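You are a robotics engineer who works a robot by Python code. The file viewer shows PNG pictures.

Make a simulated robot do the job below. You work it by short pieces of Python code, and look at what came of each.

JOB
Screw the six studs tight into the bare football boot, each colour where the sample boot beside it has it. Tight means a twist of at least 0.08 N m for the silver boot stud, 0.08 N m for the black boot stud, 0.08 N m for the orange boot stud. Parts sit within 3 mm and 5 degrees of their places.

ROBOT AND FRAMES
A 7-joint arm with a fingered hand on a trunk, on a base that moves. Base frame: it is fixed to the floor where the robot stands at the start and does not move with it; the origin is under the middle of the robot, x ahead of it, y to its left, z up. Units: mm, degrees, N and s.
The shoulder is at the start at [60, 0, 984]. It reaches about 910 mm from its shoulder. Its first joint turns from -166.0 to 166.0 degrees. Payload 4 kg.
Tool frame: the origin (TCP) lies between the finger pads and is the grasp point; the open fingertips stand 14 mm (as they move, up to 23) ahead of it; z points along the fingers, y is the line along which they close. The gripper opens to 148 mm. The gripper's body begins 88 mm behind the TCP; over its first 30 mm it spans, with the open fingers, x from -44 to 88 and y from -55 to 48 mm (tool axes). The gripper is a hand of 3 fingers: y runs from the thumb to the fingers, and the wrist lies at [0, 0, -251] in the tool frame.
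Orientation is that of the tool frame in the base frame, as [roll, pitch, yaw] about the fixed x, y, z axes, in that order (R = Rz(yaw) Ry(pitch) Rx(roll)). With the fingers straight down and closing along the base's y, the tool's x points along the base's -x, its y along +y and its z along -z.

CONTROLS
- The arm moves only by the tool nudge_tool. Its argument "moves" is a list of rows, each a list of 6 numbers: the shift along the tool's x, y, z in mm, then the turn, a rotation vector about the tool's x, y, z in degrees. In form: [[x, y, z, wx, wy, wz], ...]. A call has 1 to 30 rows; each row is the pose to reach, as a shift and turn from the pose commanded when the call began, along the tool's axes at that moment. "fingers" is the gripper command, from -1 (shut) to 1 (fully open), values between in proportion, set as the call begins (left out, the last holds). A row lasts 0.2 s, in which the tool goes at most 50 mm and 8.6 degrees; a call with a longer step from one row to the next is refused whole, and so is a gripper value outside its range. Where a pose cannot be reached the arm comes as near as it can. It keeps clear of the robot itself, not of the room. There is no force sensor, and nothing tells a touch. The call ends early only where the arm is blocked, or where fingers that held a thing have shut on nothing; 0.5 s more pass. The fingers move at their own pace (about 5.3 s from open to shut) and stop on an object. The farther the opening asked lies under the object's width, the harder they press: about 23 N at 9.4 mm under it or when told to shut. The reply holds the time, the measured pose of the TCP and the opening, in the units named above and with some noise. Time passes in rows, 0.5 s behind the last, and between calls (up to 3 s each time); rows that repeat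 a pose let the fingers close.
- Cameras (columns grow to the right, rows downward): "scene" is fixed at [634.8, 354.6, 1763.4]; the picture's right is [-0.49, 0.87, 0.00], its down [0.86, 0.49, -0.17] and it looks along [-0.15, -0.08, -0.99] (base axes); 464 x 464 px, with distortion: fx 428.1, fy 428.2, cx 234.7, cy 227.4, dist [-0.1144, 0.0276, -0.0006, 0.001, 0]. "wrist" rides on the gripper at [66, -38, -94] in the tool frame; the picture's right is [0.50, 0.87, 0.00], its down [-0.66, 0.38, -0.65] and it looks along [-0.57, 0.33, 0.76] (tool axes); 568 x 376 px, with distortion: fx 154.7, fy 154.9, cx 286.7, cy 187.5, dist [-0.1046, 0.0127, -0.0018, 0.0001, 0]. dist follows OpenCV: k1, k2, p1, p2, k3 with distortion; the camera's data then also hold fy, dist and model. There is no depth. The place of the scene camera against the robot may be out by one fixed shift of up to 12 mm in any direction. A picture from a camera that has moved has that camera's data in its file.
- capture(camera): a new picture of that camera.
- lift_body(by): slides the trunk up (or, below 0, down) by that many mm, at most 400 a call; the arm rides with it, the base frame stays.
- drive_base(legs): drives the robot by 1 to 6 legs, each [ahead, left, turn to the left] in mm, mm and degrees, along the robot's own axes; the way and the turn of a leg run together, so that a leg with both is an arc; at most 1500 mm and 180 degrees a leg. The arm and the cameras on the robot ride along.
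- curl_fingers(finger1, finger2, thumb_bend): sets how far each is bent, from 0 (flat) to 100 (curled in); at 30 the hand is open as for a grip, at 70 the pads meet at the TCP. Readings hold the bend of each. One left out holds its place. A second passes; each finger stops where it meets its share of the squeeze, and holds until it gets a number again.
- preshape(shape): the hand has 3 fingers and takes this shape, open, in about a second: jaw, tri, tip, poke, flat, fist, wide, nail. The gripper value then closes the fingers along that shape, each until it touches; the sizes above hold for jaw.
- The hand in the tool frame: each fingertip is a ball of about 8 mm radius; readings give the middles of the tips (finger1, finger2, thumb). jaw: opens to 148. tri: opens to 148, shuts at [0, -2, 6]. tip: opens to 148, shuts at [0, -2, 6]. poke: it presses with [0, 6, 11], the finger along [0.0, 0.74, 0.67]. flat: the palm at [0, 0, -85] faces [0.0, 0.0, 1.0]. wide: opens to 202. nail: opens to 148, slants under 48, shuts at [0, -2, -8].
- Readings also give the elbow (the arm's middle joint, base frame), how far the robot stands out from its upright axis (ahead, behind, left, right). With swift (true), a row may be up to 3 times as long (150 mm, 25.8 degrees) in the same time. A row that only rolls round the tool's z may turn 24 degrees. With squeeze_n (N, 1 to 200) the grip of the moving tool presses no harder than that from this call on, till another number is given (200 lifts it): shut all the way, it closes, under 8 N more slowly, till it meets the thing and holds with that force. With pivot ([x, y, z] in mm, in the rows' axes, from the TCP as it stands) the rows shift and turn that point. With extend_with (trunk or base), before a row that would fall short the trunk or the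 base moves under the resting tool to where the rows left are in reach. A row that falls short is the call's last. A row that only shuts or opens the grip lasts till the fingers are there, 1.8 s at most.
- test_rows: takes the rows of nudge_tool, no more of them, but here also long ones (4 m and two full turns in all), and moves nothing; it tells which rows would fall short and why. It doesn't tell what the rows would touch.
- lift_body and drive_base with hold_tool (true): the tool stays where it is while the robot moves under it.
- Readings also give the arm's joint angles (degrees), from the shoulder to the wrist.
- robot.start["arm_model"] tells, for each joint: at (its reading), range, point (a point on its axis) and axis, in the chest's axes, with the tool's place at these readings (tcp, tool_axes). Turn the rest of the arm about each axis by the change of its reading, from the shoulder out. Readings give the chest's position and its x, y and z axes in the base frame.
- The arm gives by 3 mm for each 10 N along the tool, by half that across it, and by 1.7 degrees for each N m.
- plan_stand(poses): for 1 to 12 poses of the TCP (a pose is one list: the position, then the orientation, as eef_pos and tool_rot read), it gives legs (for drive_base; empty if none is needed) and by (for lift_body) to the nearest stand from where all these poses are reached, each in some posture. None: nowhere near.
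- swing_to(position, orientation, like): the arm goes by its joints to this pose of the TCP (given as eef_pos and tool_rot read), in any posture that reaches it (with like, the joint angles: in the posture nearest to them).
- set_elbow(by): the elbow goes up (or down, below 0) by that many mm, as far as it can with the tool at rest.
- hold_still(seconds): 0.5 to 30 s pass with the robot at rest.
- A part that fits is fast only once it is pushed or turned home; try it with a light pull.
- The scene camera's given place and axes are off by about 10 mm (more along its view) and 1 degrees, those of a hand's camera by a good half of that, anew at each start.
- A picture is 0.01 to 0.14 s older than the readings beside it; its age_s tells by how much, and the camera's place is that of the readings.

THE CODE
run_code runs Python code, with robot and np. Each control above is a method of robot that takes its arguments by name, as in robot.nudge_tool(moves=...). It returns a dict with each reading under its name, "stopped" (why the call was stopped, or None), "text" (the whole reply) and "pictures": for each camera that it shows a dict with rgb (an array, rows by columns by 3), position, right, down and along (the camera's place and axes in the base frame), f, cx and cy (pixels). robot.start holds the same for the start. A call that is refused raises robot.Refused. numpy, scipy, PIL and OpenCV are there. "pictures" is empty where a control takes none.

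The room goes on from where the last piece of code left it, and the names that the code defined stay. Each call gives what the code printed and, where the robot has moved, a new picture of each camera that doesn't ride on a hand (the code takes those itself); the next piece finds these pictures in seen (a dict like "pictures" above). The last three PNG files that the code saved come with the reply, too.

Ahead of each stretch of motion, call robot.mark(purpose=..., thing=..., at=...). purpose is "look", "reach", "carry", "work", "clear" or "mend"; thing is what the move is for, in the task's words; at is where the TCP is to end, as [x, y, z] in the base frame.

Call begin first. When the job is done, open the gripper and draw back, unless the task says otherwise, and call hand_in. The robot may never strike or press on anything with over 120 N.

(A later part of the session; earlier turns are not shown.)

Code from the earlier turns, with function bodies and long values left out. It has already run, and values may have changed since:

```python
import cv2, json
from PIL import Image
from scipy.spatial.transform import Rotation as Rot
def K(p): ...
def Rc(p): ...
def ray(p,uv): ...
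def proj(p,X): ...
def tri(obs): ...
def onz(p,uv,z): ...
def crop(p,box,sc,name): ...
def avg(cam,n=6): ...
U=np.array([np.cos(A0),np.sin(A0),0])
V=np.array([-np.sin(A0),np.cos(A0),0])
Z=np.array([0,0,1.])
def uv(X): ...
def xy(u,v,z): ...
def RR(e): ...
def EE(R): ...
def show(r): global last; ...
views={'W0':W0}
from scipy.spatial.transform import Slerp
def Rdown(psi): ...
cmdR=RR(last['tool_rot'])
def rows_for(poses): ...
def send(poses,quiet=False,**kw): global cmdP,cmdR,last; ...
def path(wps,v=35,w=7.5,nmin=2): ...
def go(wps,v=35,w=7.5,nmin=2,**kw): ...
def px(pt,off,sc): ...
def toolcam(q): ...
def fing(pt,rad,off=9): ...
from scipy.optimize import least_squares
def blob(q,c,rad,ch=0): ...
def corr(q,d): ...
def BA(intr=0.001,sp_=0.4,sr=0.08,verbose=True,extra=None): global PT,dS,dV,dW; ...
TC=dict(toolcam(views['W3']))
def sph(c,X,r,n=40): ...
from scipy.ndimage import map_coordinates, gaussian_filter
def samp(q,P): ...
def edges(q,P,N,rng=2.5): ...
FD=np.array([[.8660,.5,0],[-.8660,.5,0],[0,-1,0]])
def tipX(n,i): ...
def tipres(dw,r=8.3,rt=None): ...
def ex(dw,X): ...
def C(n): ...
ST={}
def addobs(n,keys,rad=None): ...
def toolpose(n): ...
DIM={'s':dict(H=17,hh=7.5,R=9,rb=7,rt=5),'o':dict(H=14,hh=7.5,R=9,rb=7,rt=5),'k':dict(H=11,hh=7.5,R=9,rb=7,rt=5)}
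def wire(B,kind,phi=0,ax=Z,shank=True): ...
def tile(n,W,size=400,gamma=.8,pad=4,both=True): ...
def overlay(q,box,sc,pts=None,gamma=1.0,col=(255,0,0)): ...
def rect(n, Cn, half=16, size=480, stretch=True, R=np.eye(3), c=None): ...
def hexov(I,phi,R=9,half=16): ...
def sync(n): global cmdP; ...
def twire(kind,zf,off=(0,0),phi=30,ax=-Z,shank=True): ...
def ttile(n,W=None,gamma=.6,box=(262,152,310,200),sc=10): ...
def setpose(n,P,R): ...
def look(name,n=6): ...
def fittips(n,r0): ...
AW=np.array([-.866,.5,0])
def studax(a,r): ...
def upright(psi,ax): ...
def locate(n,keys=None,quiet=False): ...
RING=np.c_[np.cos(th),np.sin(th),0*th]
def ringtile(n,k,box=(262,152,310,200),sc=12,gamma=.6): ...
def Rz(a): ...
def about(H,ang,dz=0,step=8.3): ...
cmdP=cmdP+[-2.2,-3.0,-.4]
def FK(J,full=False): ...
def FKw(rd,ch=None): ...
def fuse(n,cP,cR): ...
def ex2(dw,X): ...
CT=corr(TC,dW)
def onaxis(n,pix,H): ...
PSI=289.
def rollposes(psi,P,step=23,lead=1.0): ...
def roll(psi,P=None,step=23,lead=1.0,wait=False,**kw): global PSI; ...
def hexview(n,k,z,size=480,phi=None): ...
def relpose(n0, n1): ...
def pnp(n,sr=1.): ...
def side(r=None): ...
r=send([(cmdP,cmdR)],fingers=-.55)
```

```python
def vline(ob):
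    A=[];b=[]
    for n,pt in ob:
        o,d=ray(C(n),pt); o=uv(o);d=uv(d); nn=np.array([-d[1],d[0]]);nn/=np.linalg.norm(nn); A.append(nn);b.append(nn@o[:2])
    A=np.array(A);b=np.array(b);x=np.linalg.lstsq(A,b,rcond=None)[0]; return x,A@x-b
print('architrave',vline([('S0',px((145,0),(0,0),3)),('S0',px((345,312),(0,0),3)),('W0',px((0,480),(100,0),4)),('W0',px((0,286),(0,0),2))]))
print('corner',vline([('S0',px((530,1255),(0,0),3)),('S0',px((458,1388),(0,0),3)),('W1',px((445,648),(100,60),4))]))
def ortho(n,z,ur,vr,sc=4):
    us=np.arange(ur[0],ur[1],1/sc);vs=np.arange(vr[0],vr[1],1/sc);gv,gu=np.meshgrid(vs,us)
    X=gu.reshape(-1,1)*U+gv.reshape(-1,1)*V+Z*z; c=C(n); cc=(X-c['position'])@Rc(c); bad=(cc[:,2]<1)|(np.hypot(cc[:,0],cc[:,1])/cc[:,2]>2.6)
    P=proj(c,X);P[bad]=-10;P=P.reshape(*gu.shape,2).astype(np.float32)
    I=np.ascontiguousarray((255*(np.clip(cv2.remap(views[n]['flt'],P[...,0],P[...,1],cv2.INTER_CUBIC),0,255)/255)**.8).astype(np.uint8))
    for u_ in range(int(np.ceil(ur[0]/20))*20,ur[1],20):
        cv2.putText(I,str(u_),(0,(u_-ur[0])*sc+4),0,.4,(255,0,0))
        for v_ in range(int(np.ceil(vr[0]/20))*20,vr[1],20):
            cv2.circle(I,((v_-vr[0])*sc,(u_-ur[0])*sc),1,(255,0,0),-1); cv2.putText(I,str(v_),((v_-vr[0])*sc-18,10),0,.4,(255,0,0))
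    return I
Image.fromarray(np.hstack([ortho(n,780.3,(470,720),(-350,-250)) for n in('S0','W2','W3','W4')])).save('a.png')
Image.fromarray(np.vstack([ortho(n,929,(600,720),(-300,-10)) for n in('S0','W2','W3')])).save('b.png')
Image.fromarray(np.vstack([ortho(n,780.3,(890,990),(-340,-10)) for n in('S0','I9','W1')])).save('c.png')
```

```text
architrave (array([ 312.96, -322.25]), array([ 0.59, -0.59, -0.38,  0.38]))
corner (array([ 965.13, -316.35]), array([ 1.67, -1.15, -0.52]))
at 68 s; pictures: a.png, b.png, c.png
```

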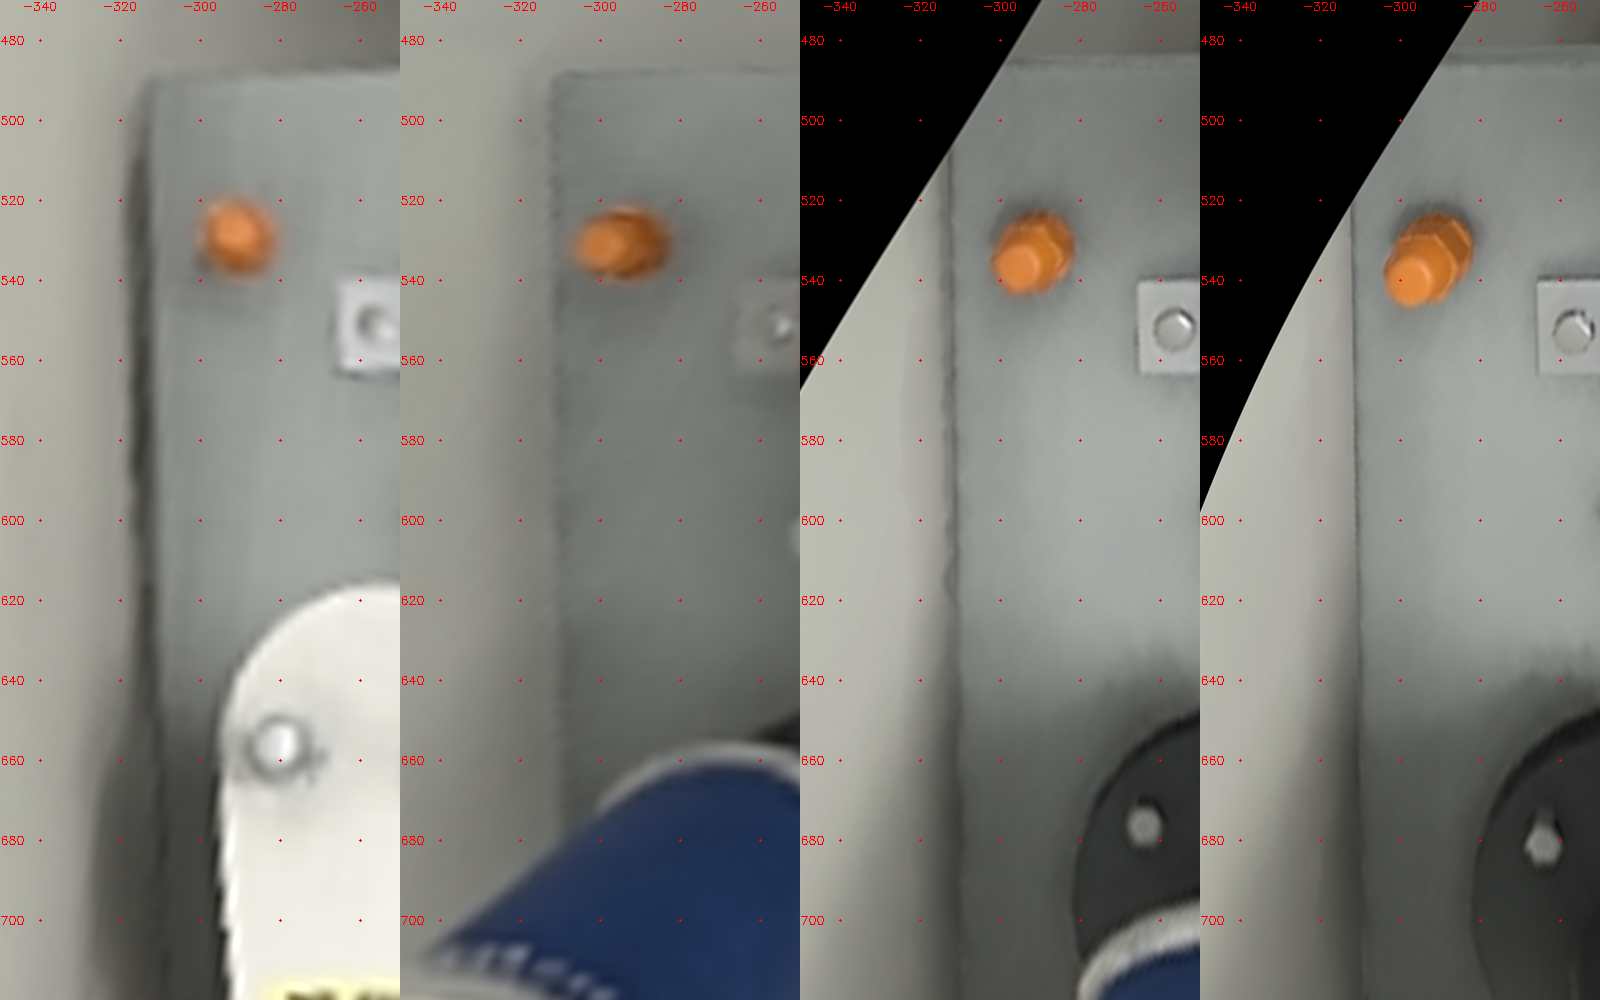

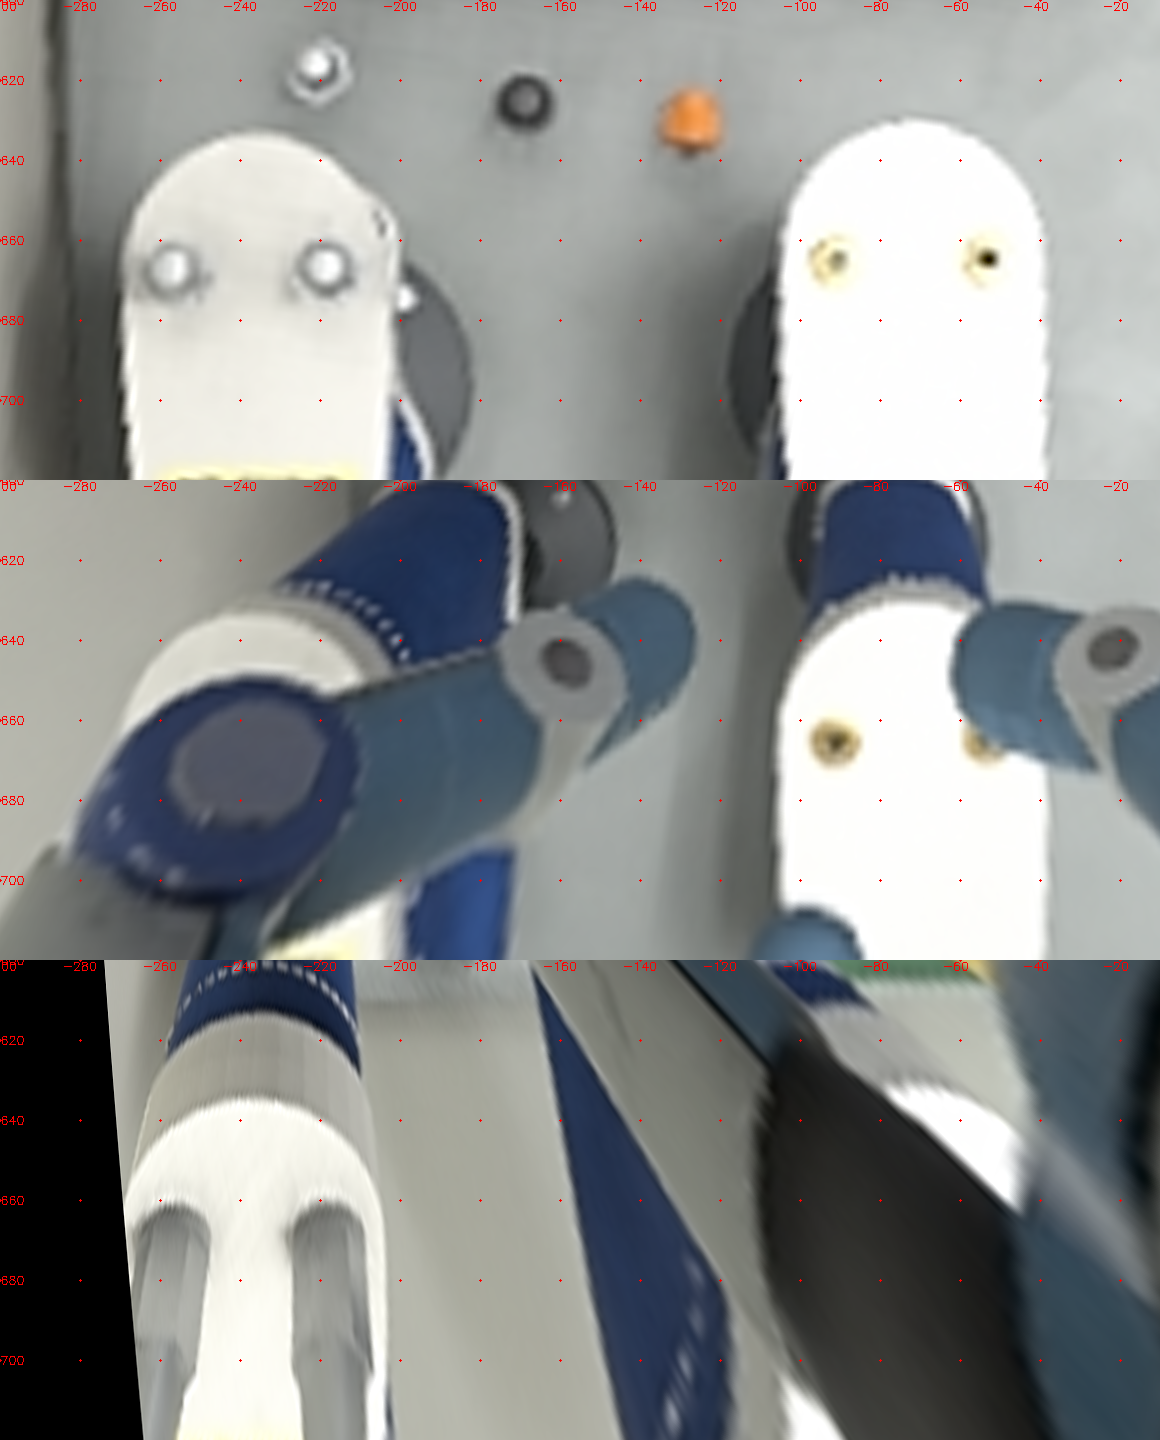

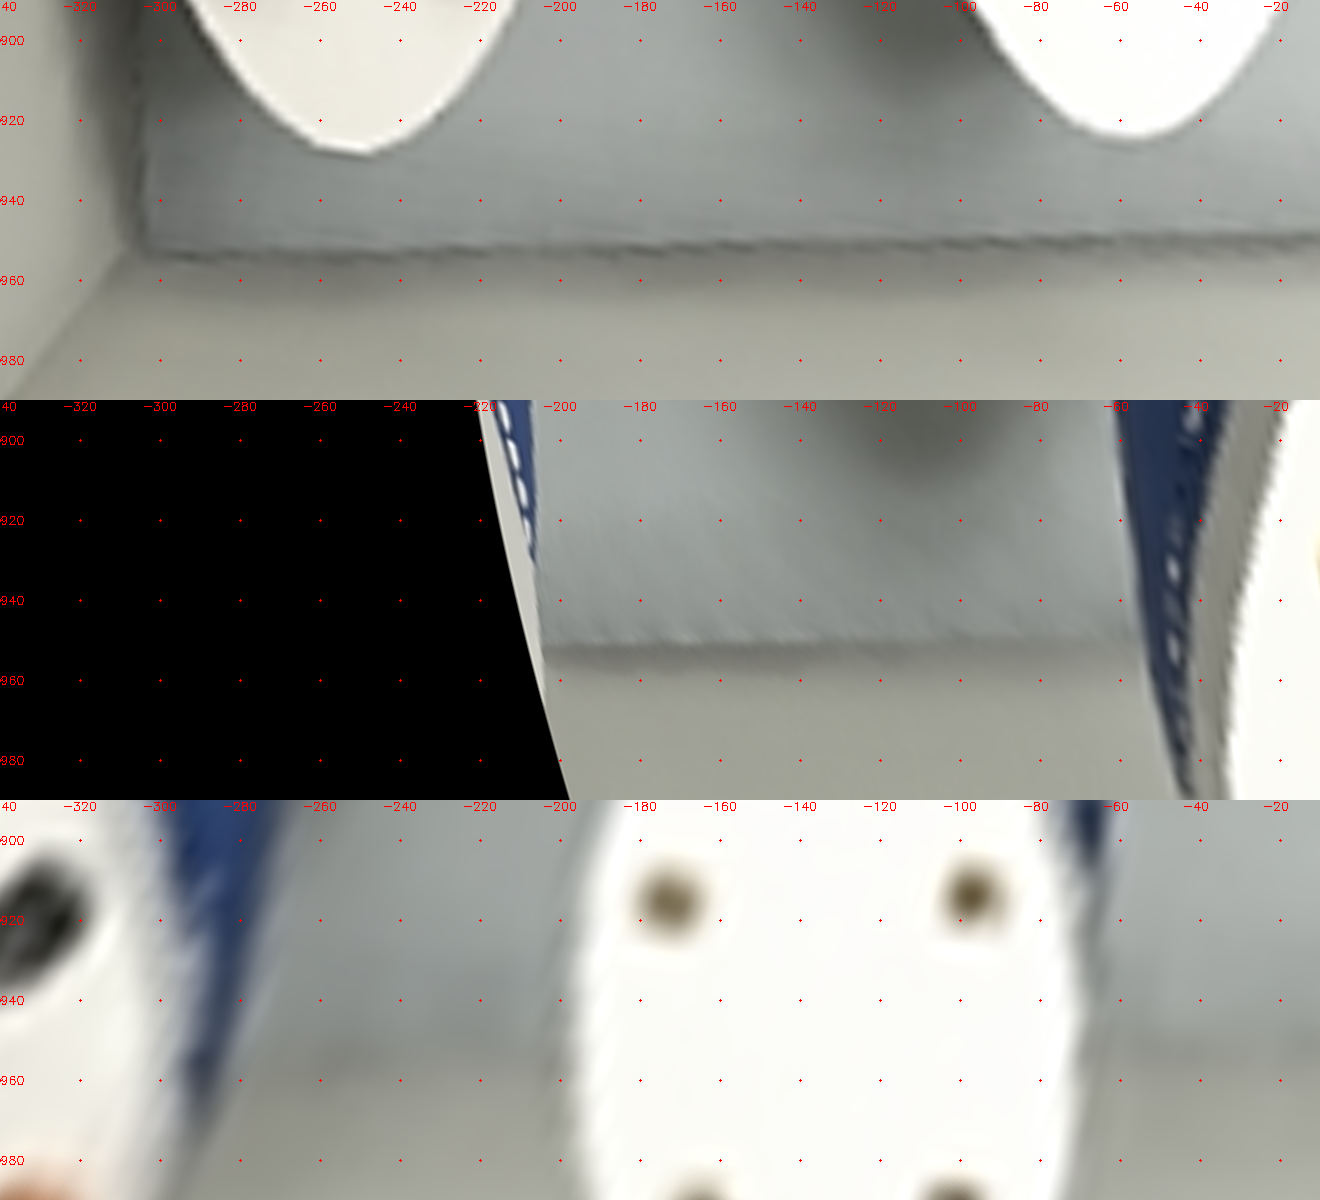

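```python
for pt in[(237,320),(192,372)]:
    for z in(985,1000): X=onz(C('S0'),px(pt,(140,120),8),z); print('cam box radius',np.linalg.norm((X-toolpose('W3')[0])[:2]).round(1))
def frame(ax):
    ax=ax/np.linalg.norm(ax); e1=np.array([1,0,0.]);e1=e1-ax*(ax@e1);e1/=np.linalg.norm(e1);return e1,np.cross(ax,e1),ax
def parts(B,ax,phi,d):
    e1,e2,ax=frame(ax)
    def ring(r,z,n,p=0): th=np.radians(p)+np.arange(n)*2*np.pi/n; return B+ax*z+r*(np.outer(np.cos(th),e1)+np.outer(np.sin(th),e2))
    return [np.vstack([ring(d['R'],0,20),ring(d['R'],1,20)]),np.vstack([ring(d['Rh'],1,6,phi+30),ring(d['Rh'],d['hh'],6,phi+30)]),np.vstack([ring(d['rb'],d['hh'],16),ring(d['rt']+.25,d['H']-.8,16),ring(d['rt']-.6,d['H'],16)])]
def silh(c,ps,box,ss=8):
    M=np.zeros(((box[3]-box[1])*ss,(box[2]-box[0])*ss),np.uint8)
    for W in ps:
        P=((proj(c,W)-box[:2]+.5)*ss-.5)*16; cv2.fillConvexPoly(M,cv2.convexHull(P.round().astype(np.int32)),255,cv2.LINE_8,4)
    return gaussian_filter(cv2.resize(M.astype(np.float32)/255,None,fx=1/ss,fy=1/ss,interpolation=cv2.INTER_AREA),.6)
def maskof(n,kind,box):
    I=views[n]['flt'][box[1]:box[3],box[0]:box[2]]
    if kind=='o':
        m=(I[...,0]-I[...,2])/(I[...,0]+I[...,2]+8); return np.clip(m/np.percentile(m,88)/.92,0,1)
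    g=I.mean(2); bg=np.median(np.r_[g[0],g[-1],g[:,0],g[:,-1]]); return np.clip((bg*.85-g)/(bg*.5),0,1)
from scipy.optimize import minimize
def fitstud(kind,ns,B,tilt,phi,free=(),name=None,fixtilt=False,fixz=False):
    d0=DIM[kind]; data=[]
    for n in ns:
        c=C(n); P=proj(c,np.vstack(parts(B,Rot.from_rotvec([*tilt,0],degrees=True).apply(Z),phi,d0))); box=np.r_[P.min(0)-3,P.max(0)+5].astype(int)
        if box.min()<0 or box[2]>568 or box[3]>376: continue
        data.append((n,c,box,maskof(n,kind,box)))
    def un(x):
        d=dict(d0); d.update(zip(free,x[6:])); return np.r_[x[:2],B[2] if fixz else x[2]],Rot.from_rotvec([*(tilt if fixtilt else x[3:5]),0],degrees=True).apply(Z),x[5],d
    def f(x): ps=parts(*un(x)); return np.concatenate([(silh(c,ps,box)-m).ravel() for n,c,box,m in data])
    st=np.r_[.3,.3,.3,2,2,5,[.3]*len(free)]
    jac=lambda x:np.array([(f(x+e)-f(x-e))/(2*h) for e,h in zip(np.diag(st),st)]).T
    s=least_squares(f,np.r_[B,tilt,phi,[d0[k] for k in free]],jac,x_scale=st,max_nfev=25); o=un(s.x)
    print(kind,'cost %.1f'%s.cost,'B',uv(o[0]),'ax',uv(o[1]),'tilt %.1f'%np.degrees(np.arccos(o[1][2])),'phi %.1f'%o[2],{k:round(float(o[3][k]),2) for k in free})
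    if name:
        DIM['x']=o[3]; Image.fromarray(np.hstack([tile(n,wire(o[0],'x',o[2],o[1]),260) for n,_,_,_ in data][:6])).save(name)
    return o
for k in 'sok': DIM[k].update(R=8.6,Rh=8.4,hh=7.8)
O1=fitstud('o',['W2','W3','W4','I3','J6','K3','I8'],np.r_[ST['o1'][:2],785.3],(0,0),-7,('H','R','Rh','rt'),'a.png')
O2=fitstud('o',['W2','G2','I3','I9','I8','K3','J6','J1'],xy(617,-127,786),tuple((-42*V)[:2]),0,(),'b.png')
K2=fitstud('k',['W2','W3','G2','I3','I9','K3','J6'],np.r_[ST['k2'][:2],785.3],(0,0),0,('H',),'c.png')
```

```text
cam box radius 103.3
cam box radius 98.4
cam box radius 107.3
cam box radius 102.9
o cost 47.7 B [ 530.52 -289.22  784.33] ax [ 0.02 -0.02  1.  ] tilt 1.6 phi -17.6 {'H': 14.28, 'R': 8.96, 'Rh': 8.9, 'rt': 5.46}
o cost 132.0 B [ 616.61 -127.21  785.95] ax [-0.67  0.07  0.74] tilt 42.6 phi 0.2 {}
k cost 21.3 B [ 608.72 -176.48  783.12] ax [-0.07  0.03  1.  ] tilt 4.6 phi -30.0 {'H': 15.01}
at 68 s; pictures: a.png, b.png, c.png
```

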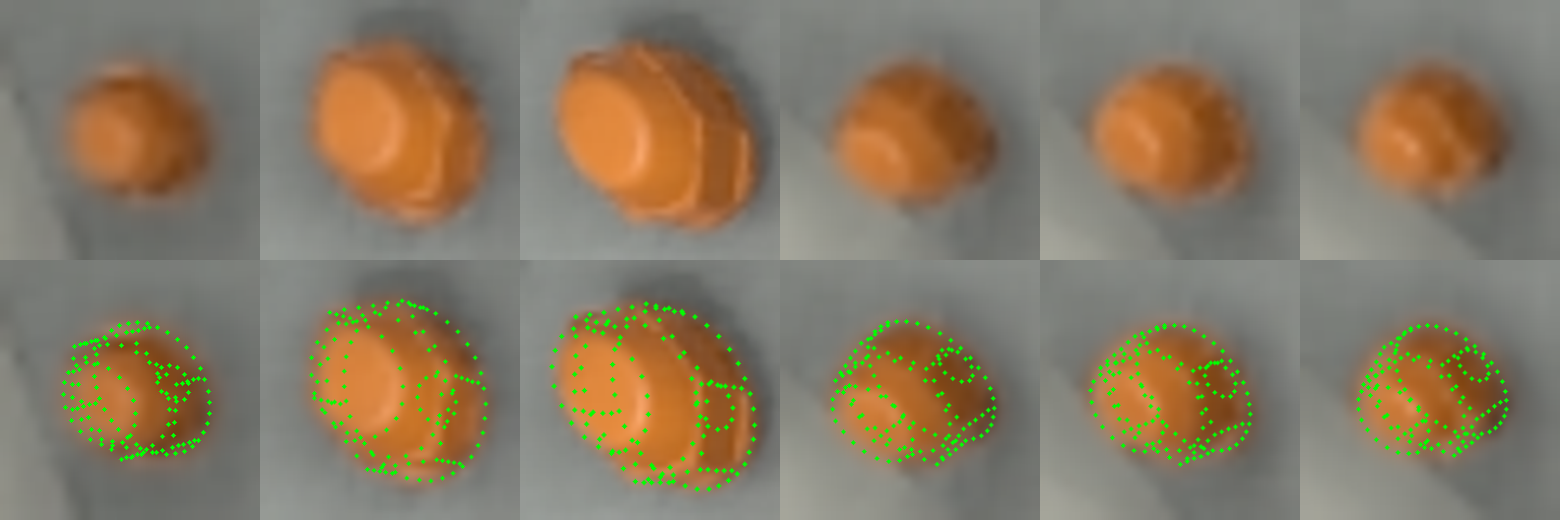

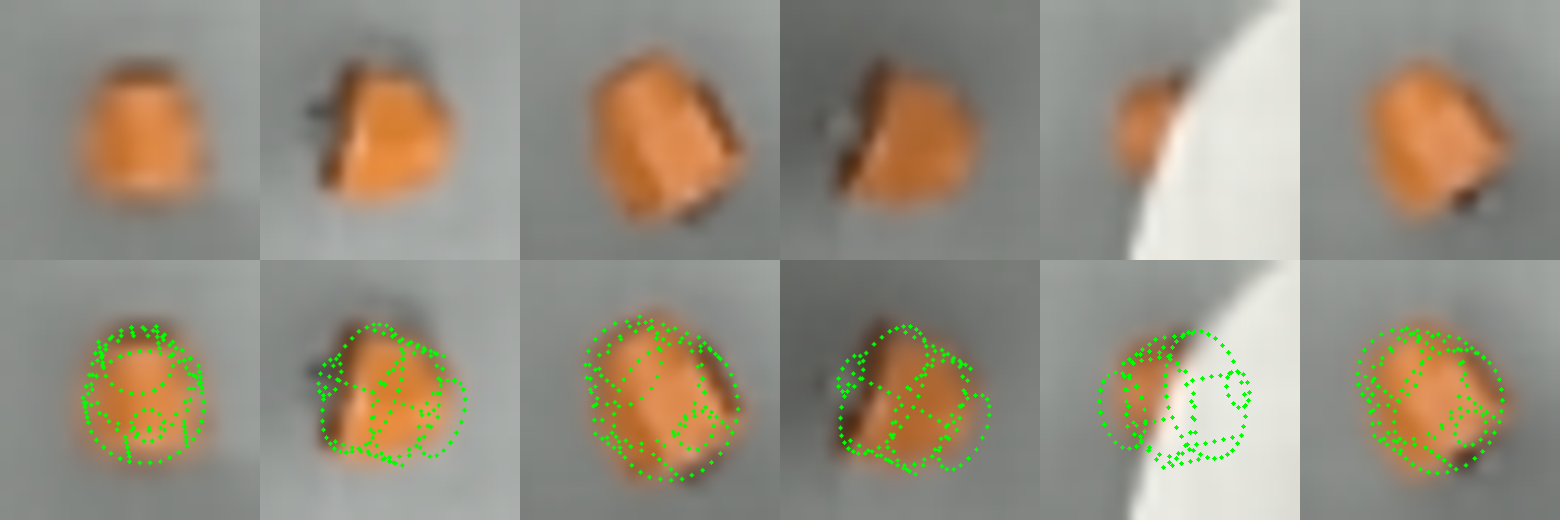

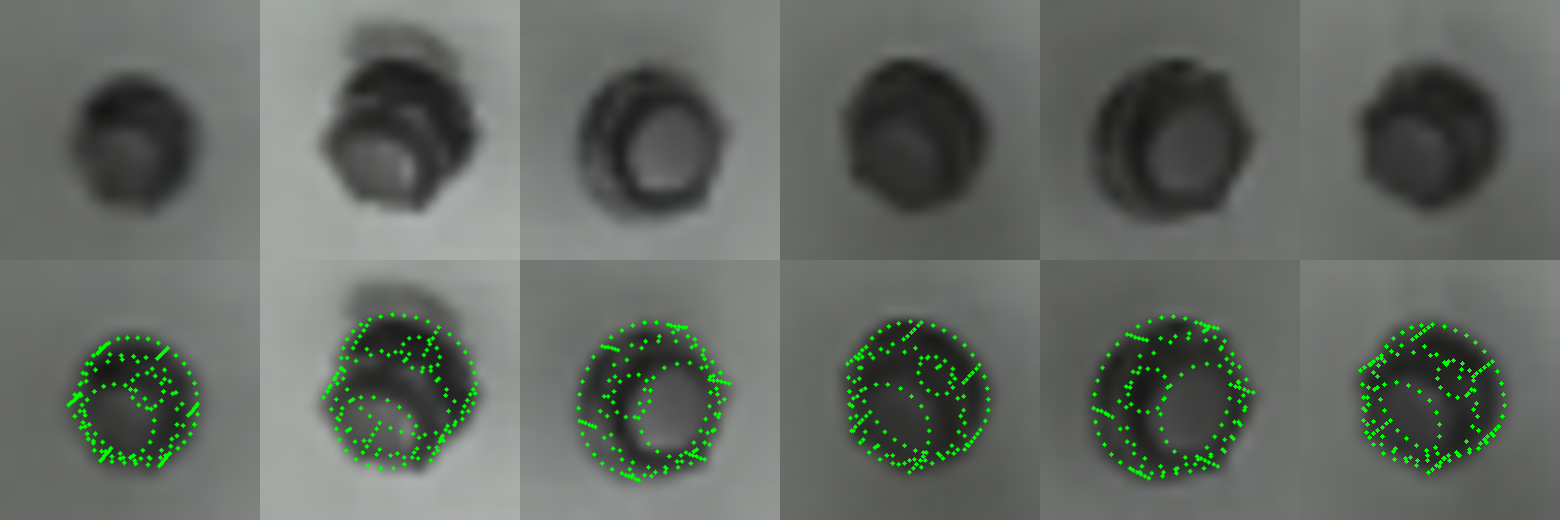

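```python
DIM['o'].update(H=14.2,R=8.9,Rh=8.8,rt=5.3)
O2=fitstud('o',['W2','G2','I3','I9','I1','K3','J6','J9'],xy(620,-127,788),tuple((-88*V)[:2]),0,(),'b.png')
Image.fromarray(np.hstack([tile(n,wire(np.r_[ST['k1'][:2],785],'k',0),260,pad=5) for n in('S0','W2','W3','W4','G2','I8')])).save('a.png')
Image.fromarray(np.hstack([tile(n,wire(np.r_[ST['k1'][:2],785],'k',0),260,pad=5) for n in('I1','J1','J4','J9','K3','I6')])).save('c.png')
```

```text
o cost 8.5 B [ 619.85 -127.8   788.17] ax [-0.98  0.14  0.12] tilt 82.8 phi -14.0 {}
at 68 s; pictures: b.png, a.png, c.png
```

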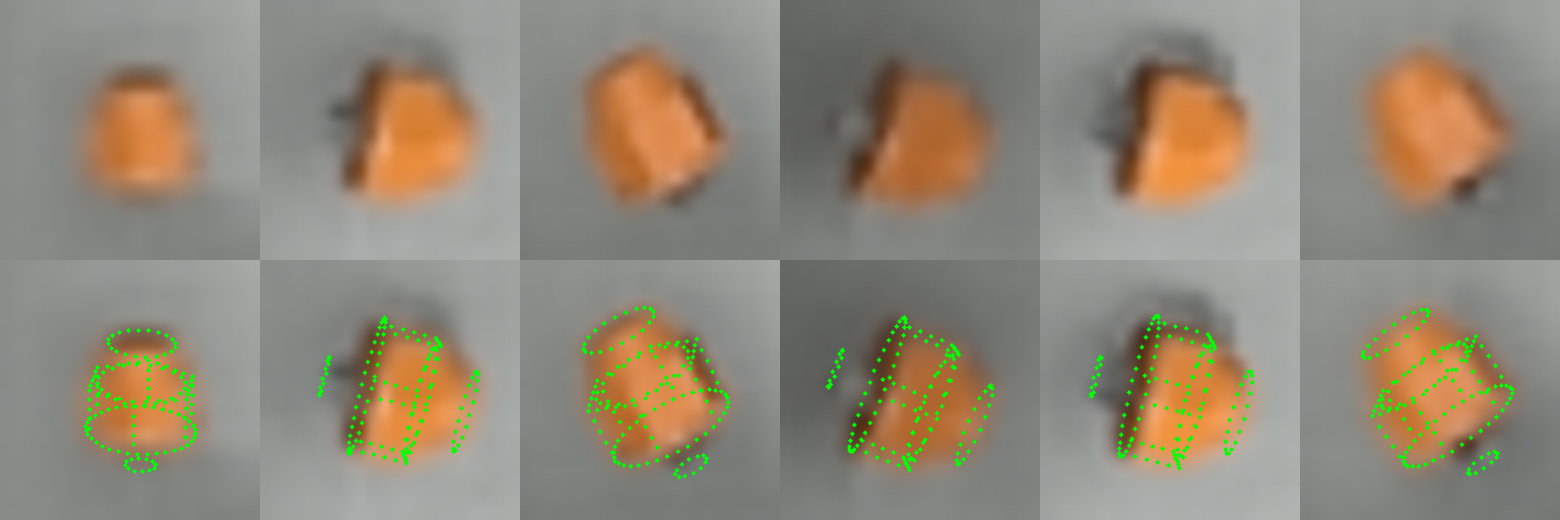

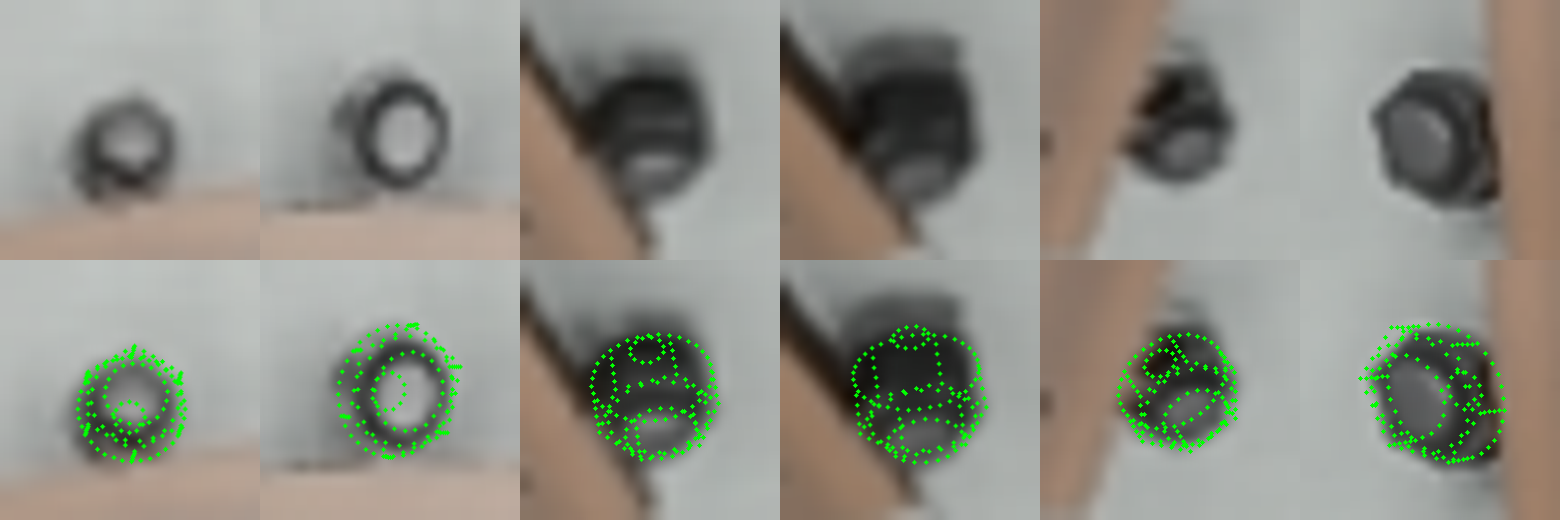

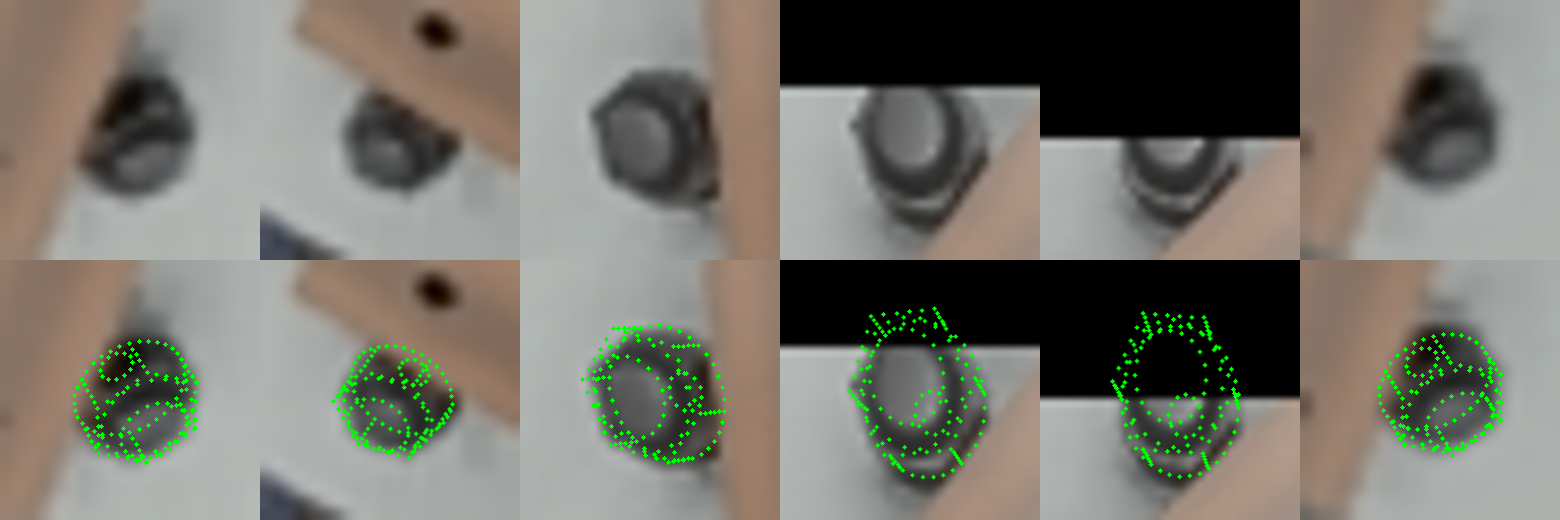

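```python
TAB=779.7; UND=784.6; BC=7.5
DIM['s'].update(H=18,R=8.8,Rh=8.6);DIM['k'].update(H=10.5,R=8.8,Rh=8.6,rt=5.6);DIM['o'].update(H=14); SH=4.9
def handballs(rs=(21,21,21)):
    B=[]
    for d,r_ in zip(FD,rs):
        J=np.array([[r_,7.5],[27+(r_-15)*.75,-11],[43+(r_-15)*.42,-40],[36,-80]])
        for a,b,ra,rb in zip(J,J[1:],(8.2,9.5,11),(9.5,11,12)):
            for t in np.linspace(0,1,5): p=a+(b-a)*t; B.append([*(d*p[0]+Z*p[1]),ra+(rb-ra)*t])
    for z,R_ in[(-88,46),(-100,46),(-112,46),(-124,46),(-134,46),(-160,36),(-190,36),(-220,38)]:
        B+=[[*(R_*e+Z*z),2] for e in RING]
    B.append([0,0,-251,45]); B+=[[*(-AW*a+Z*z),15] for a,z in((86,-104),(78,-110),(60,-135))]
    return np.array(B)
def clear(P,R,rs=(21,21,21),skip=()):
    B=handballs(rs); X=np.array([uv(x) for x in P+B[:,:3]@R.T]); r_=B[:,3]; u,v,z=X.T; o={}
    o['side']=v-(-317+(u-531)*.0175); o['back']=955-(v+90)*.0175-u
    def box(c,h): q=abs(X-c)-h; return np.linalg.norm(np.maximum(q,0),axis=1)+np.minimum(q.max(1),0)
    o['table']=box([720,300,TAB-15],[235,612,15]); o['rack']=box([549,-124,785.5],[15,120,5.8])
    for nm,cu,cv in(('sample',667,-236),('boot',663,-71)):
        d=np.hypot(u-np.clip(u,cu,cu+200),v-cv)-np.where(u>750,42,33); dz=np.maximum(z-929.2,835-z)
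        o[nm]=np.hypot(np.maximum(d,0),np.maximum(dz,0))+np.minimum(np.maximum(d,dz),0)
    for k,c in others.items():
        if k not in skip: o[k]=np.linalg.norm(X-uv(c),axis=1)-11
    return {k:round(float((d-r_).min()),1) for k,d in o.items()}
def pclear(ps,rs=(21,21,21),skip=(),lim=15):
    full=[]; prev=(cmdP,cmdR)
    for p in ps:
        sl=Slerp([0,1],Rot.from_matrix([prev[1],p[1]])); full+=[(prev[0]+(p[0]-prev[0])*t,sl(t).as_matrix()) for t in(.33,.67,1)]; prev=p
    cs=[clear(P,R,rs,skip) for P,R in full]; return {k:min(c[k] for c in cs) for k in cs[0] if min(c[k] for c in cs)<lim}
others={k:np.r_[ST[k][:2],791] for k in('s2','k2','k1','o1')}; others['o2']=O2[0]+O2[1]*5; others['h1']=PT['h1']+Z*9
for i,(a,b) in enumerate([(668,-255),(668,-217)]): others['sm%d'%i]=xy(a,b,938)
def lean(psi,ang,toward): return Rot.from_rotvec(np.cross(Z,toward)*ang,degrees=True).as_matrix()@Rdown(psi)
Rg=lean(143,8.5,-U); G=np.r_[ST['s2'][:2],792.4]-Rg@(Z*BC)
print(clear(G,Rg))
cmdP=cmdP+[.5,-.2,-.3]
hov=G-Rg[:,2]*32
wps=[(cmdP+Z*28,Rdown(154)),(xy(600,-150,975),lean(149,3,-U)),(xy(565,-225,915),lean(144,7,-U)),(G-Rg[:,2]*65-U*4,Rg),(hov,Rg)]
print(pclear(path(wps),(26,26,26)))
print(robot.test_rows(moves=rows_for(path(wps)))['text'])
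```

```text
{'side': 31.9, 'back': 324.7, 'table': 1.5, 'rack': 1.3, 'sample': 2.3, 'boot': 91.1, 's2': 1.6, 'k2': 16.1, 'k1': 153.5, 'o1': 36.5, 'o2': 60.9, 'h1': 110.2, 'sm0': 33.7, 'sm1': 33.5}
{'sample': 7.0, 'boot': 4.5, 'h1': 6.6}
every row is in reach
fingertips at the last pose, as now bent (base frame): [[598.0, 219.0, 828.0], [635.0, 189.0, 829.0], [593.0, 173.0, 822.0]]
at 68 s; pictures: scene
```

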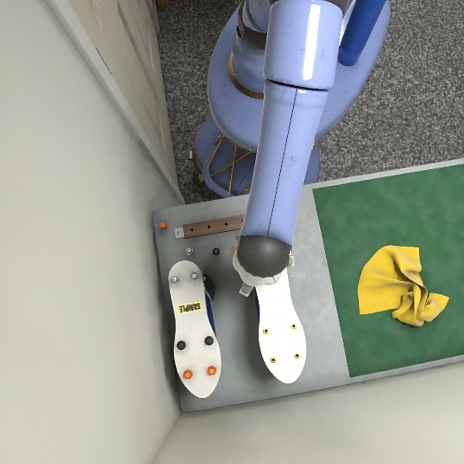

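```python
robot.mark(purpose='reach',thing='silver boot stud',at=G.tolist())
r=go(wps,fingers=-.66)
q=look('L0',8); locate('L0'); print(uv(last['elbow']))
Image.fromarray(overlay(q,(0,0,568,376),3,None,.8)).save('b.png')
Image.fromarray(np.hstack([tile('L0',wire(np.r_[ST['s2'][:2],UND],'s',-8),480),tile('L0',wire(np.r_[ST['k2'][:2],UND],'k',-30),480),tile('W5',wire(np.r_[ST['s2'][:2],UND],'s',-8),480)])).save('a.png')
```

```text
t 71.0 pos [608.2, 190.9, 832.7] rot [171.9, 1.9, 142.7] w 24.3 J [-20.1, 31.4, -19.0, 118.2, 31.7, 28.4, -76.0] stop None
   err [ 0.05 -1.59  1.23] [-0.06  0.18 -0.16] tips [[18.0, 10.3, 6.0], [-18.2, 9.6, 6.4], [-0.6, -20.8, 5.7]] bend [63.0, 63.0, 64.0]
L0 marks ['r1', 'r2', 'r3'] max res 0.12 true-cmd [ 0.28 -0.43  0.57] uv [ 592.47 -236.74  832.04]
[ 416.44  -82.01 1334.2 ]
at 71 s; pictures: scene, b.png, a.png
```

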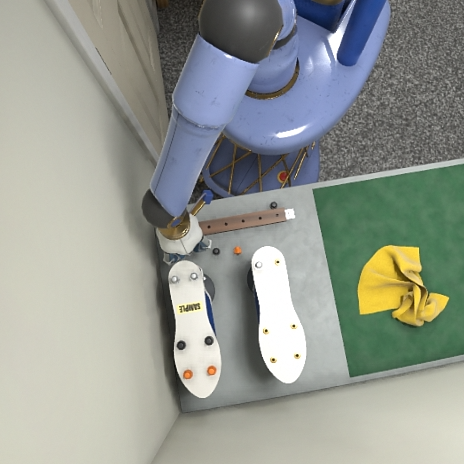

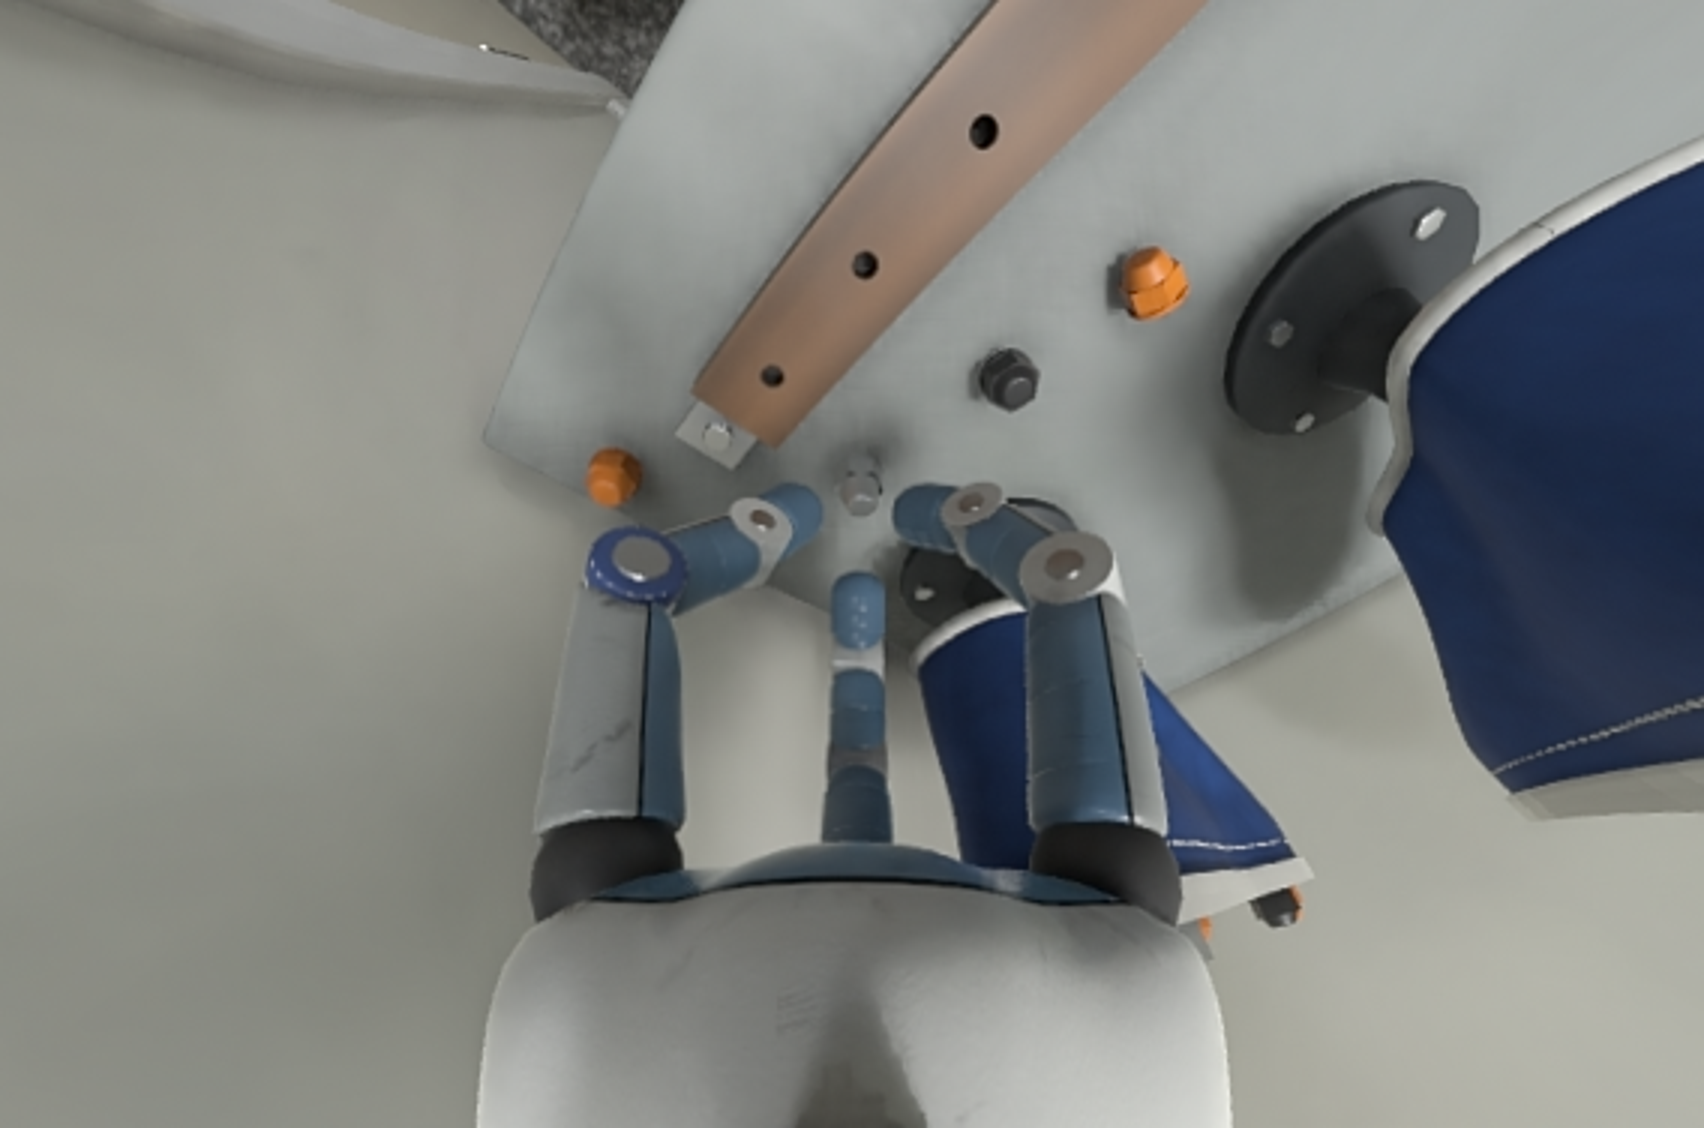

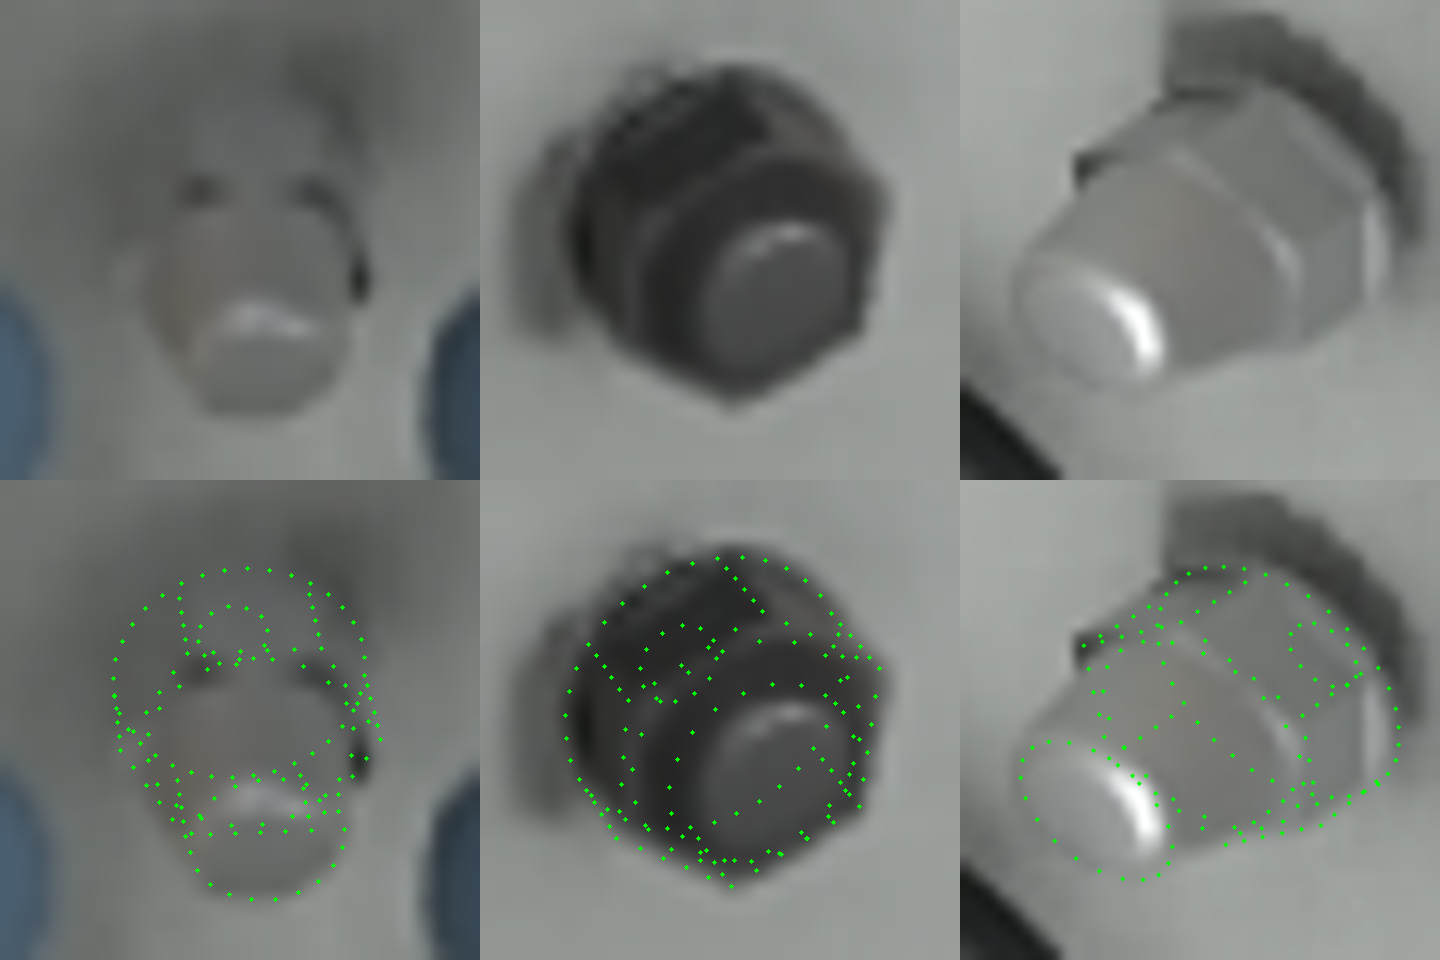

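```python
for k in 'sok': DIM[k].update(hh=8.6,Rh=8.3,R=8.6)
sync('L0')
r=go([(G,Rg)],v=14)
q=look('L1',8); e=locate('L1')
Image.fromarray(overlay(q,(130,20,430,260),4,None,.8)).save('b.png')
Image.fromarray(np.hstack([tile('L1',wire(np.r_[ST['s2'][:2],UND],'s',-8),480,.6),tile('L1',wire(np.r_[ST['k2'][:2],UND],'k',-30),480),tile('L1',wire(O2[0],'o',O2[2],O2[1]),480)])).save('a.png')
```

```text
sync [ 0.28 -0.43  0.57] [-0.07  0.14 -0.11]
t 72.0 pos [610.7, 197.8, 799.9] rot [171.8, 2.0, 142.8] w 24.2 J [-18.2, 36.0, -16.2, 117.8, 36.1, 24.4, -79.8] stop None
   err [-1.11  2.31  0.08] [-0.05  0.04 -0.06] tips [[18.0, 10.3, 6.0], [-18.2, 9.6, 6.4], [-0.6, -20.8, 5.7]] bend [63.0, 63.0, 64.0]
L1 marks ['r1', 'r2', 'r3'] max res 0.19 true-cmd [-1.18  0.11 -0.26] uv [ 596.41 -235.4   799.56]
at 72 s; pictures: scene, b.png, a.png
```

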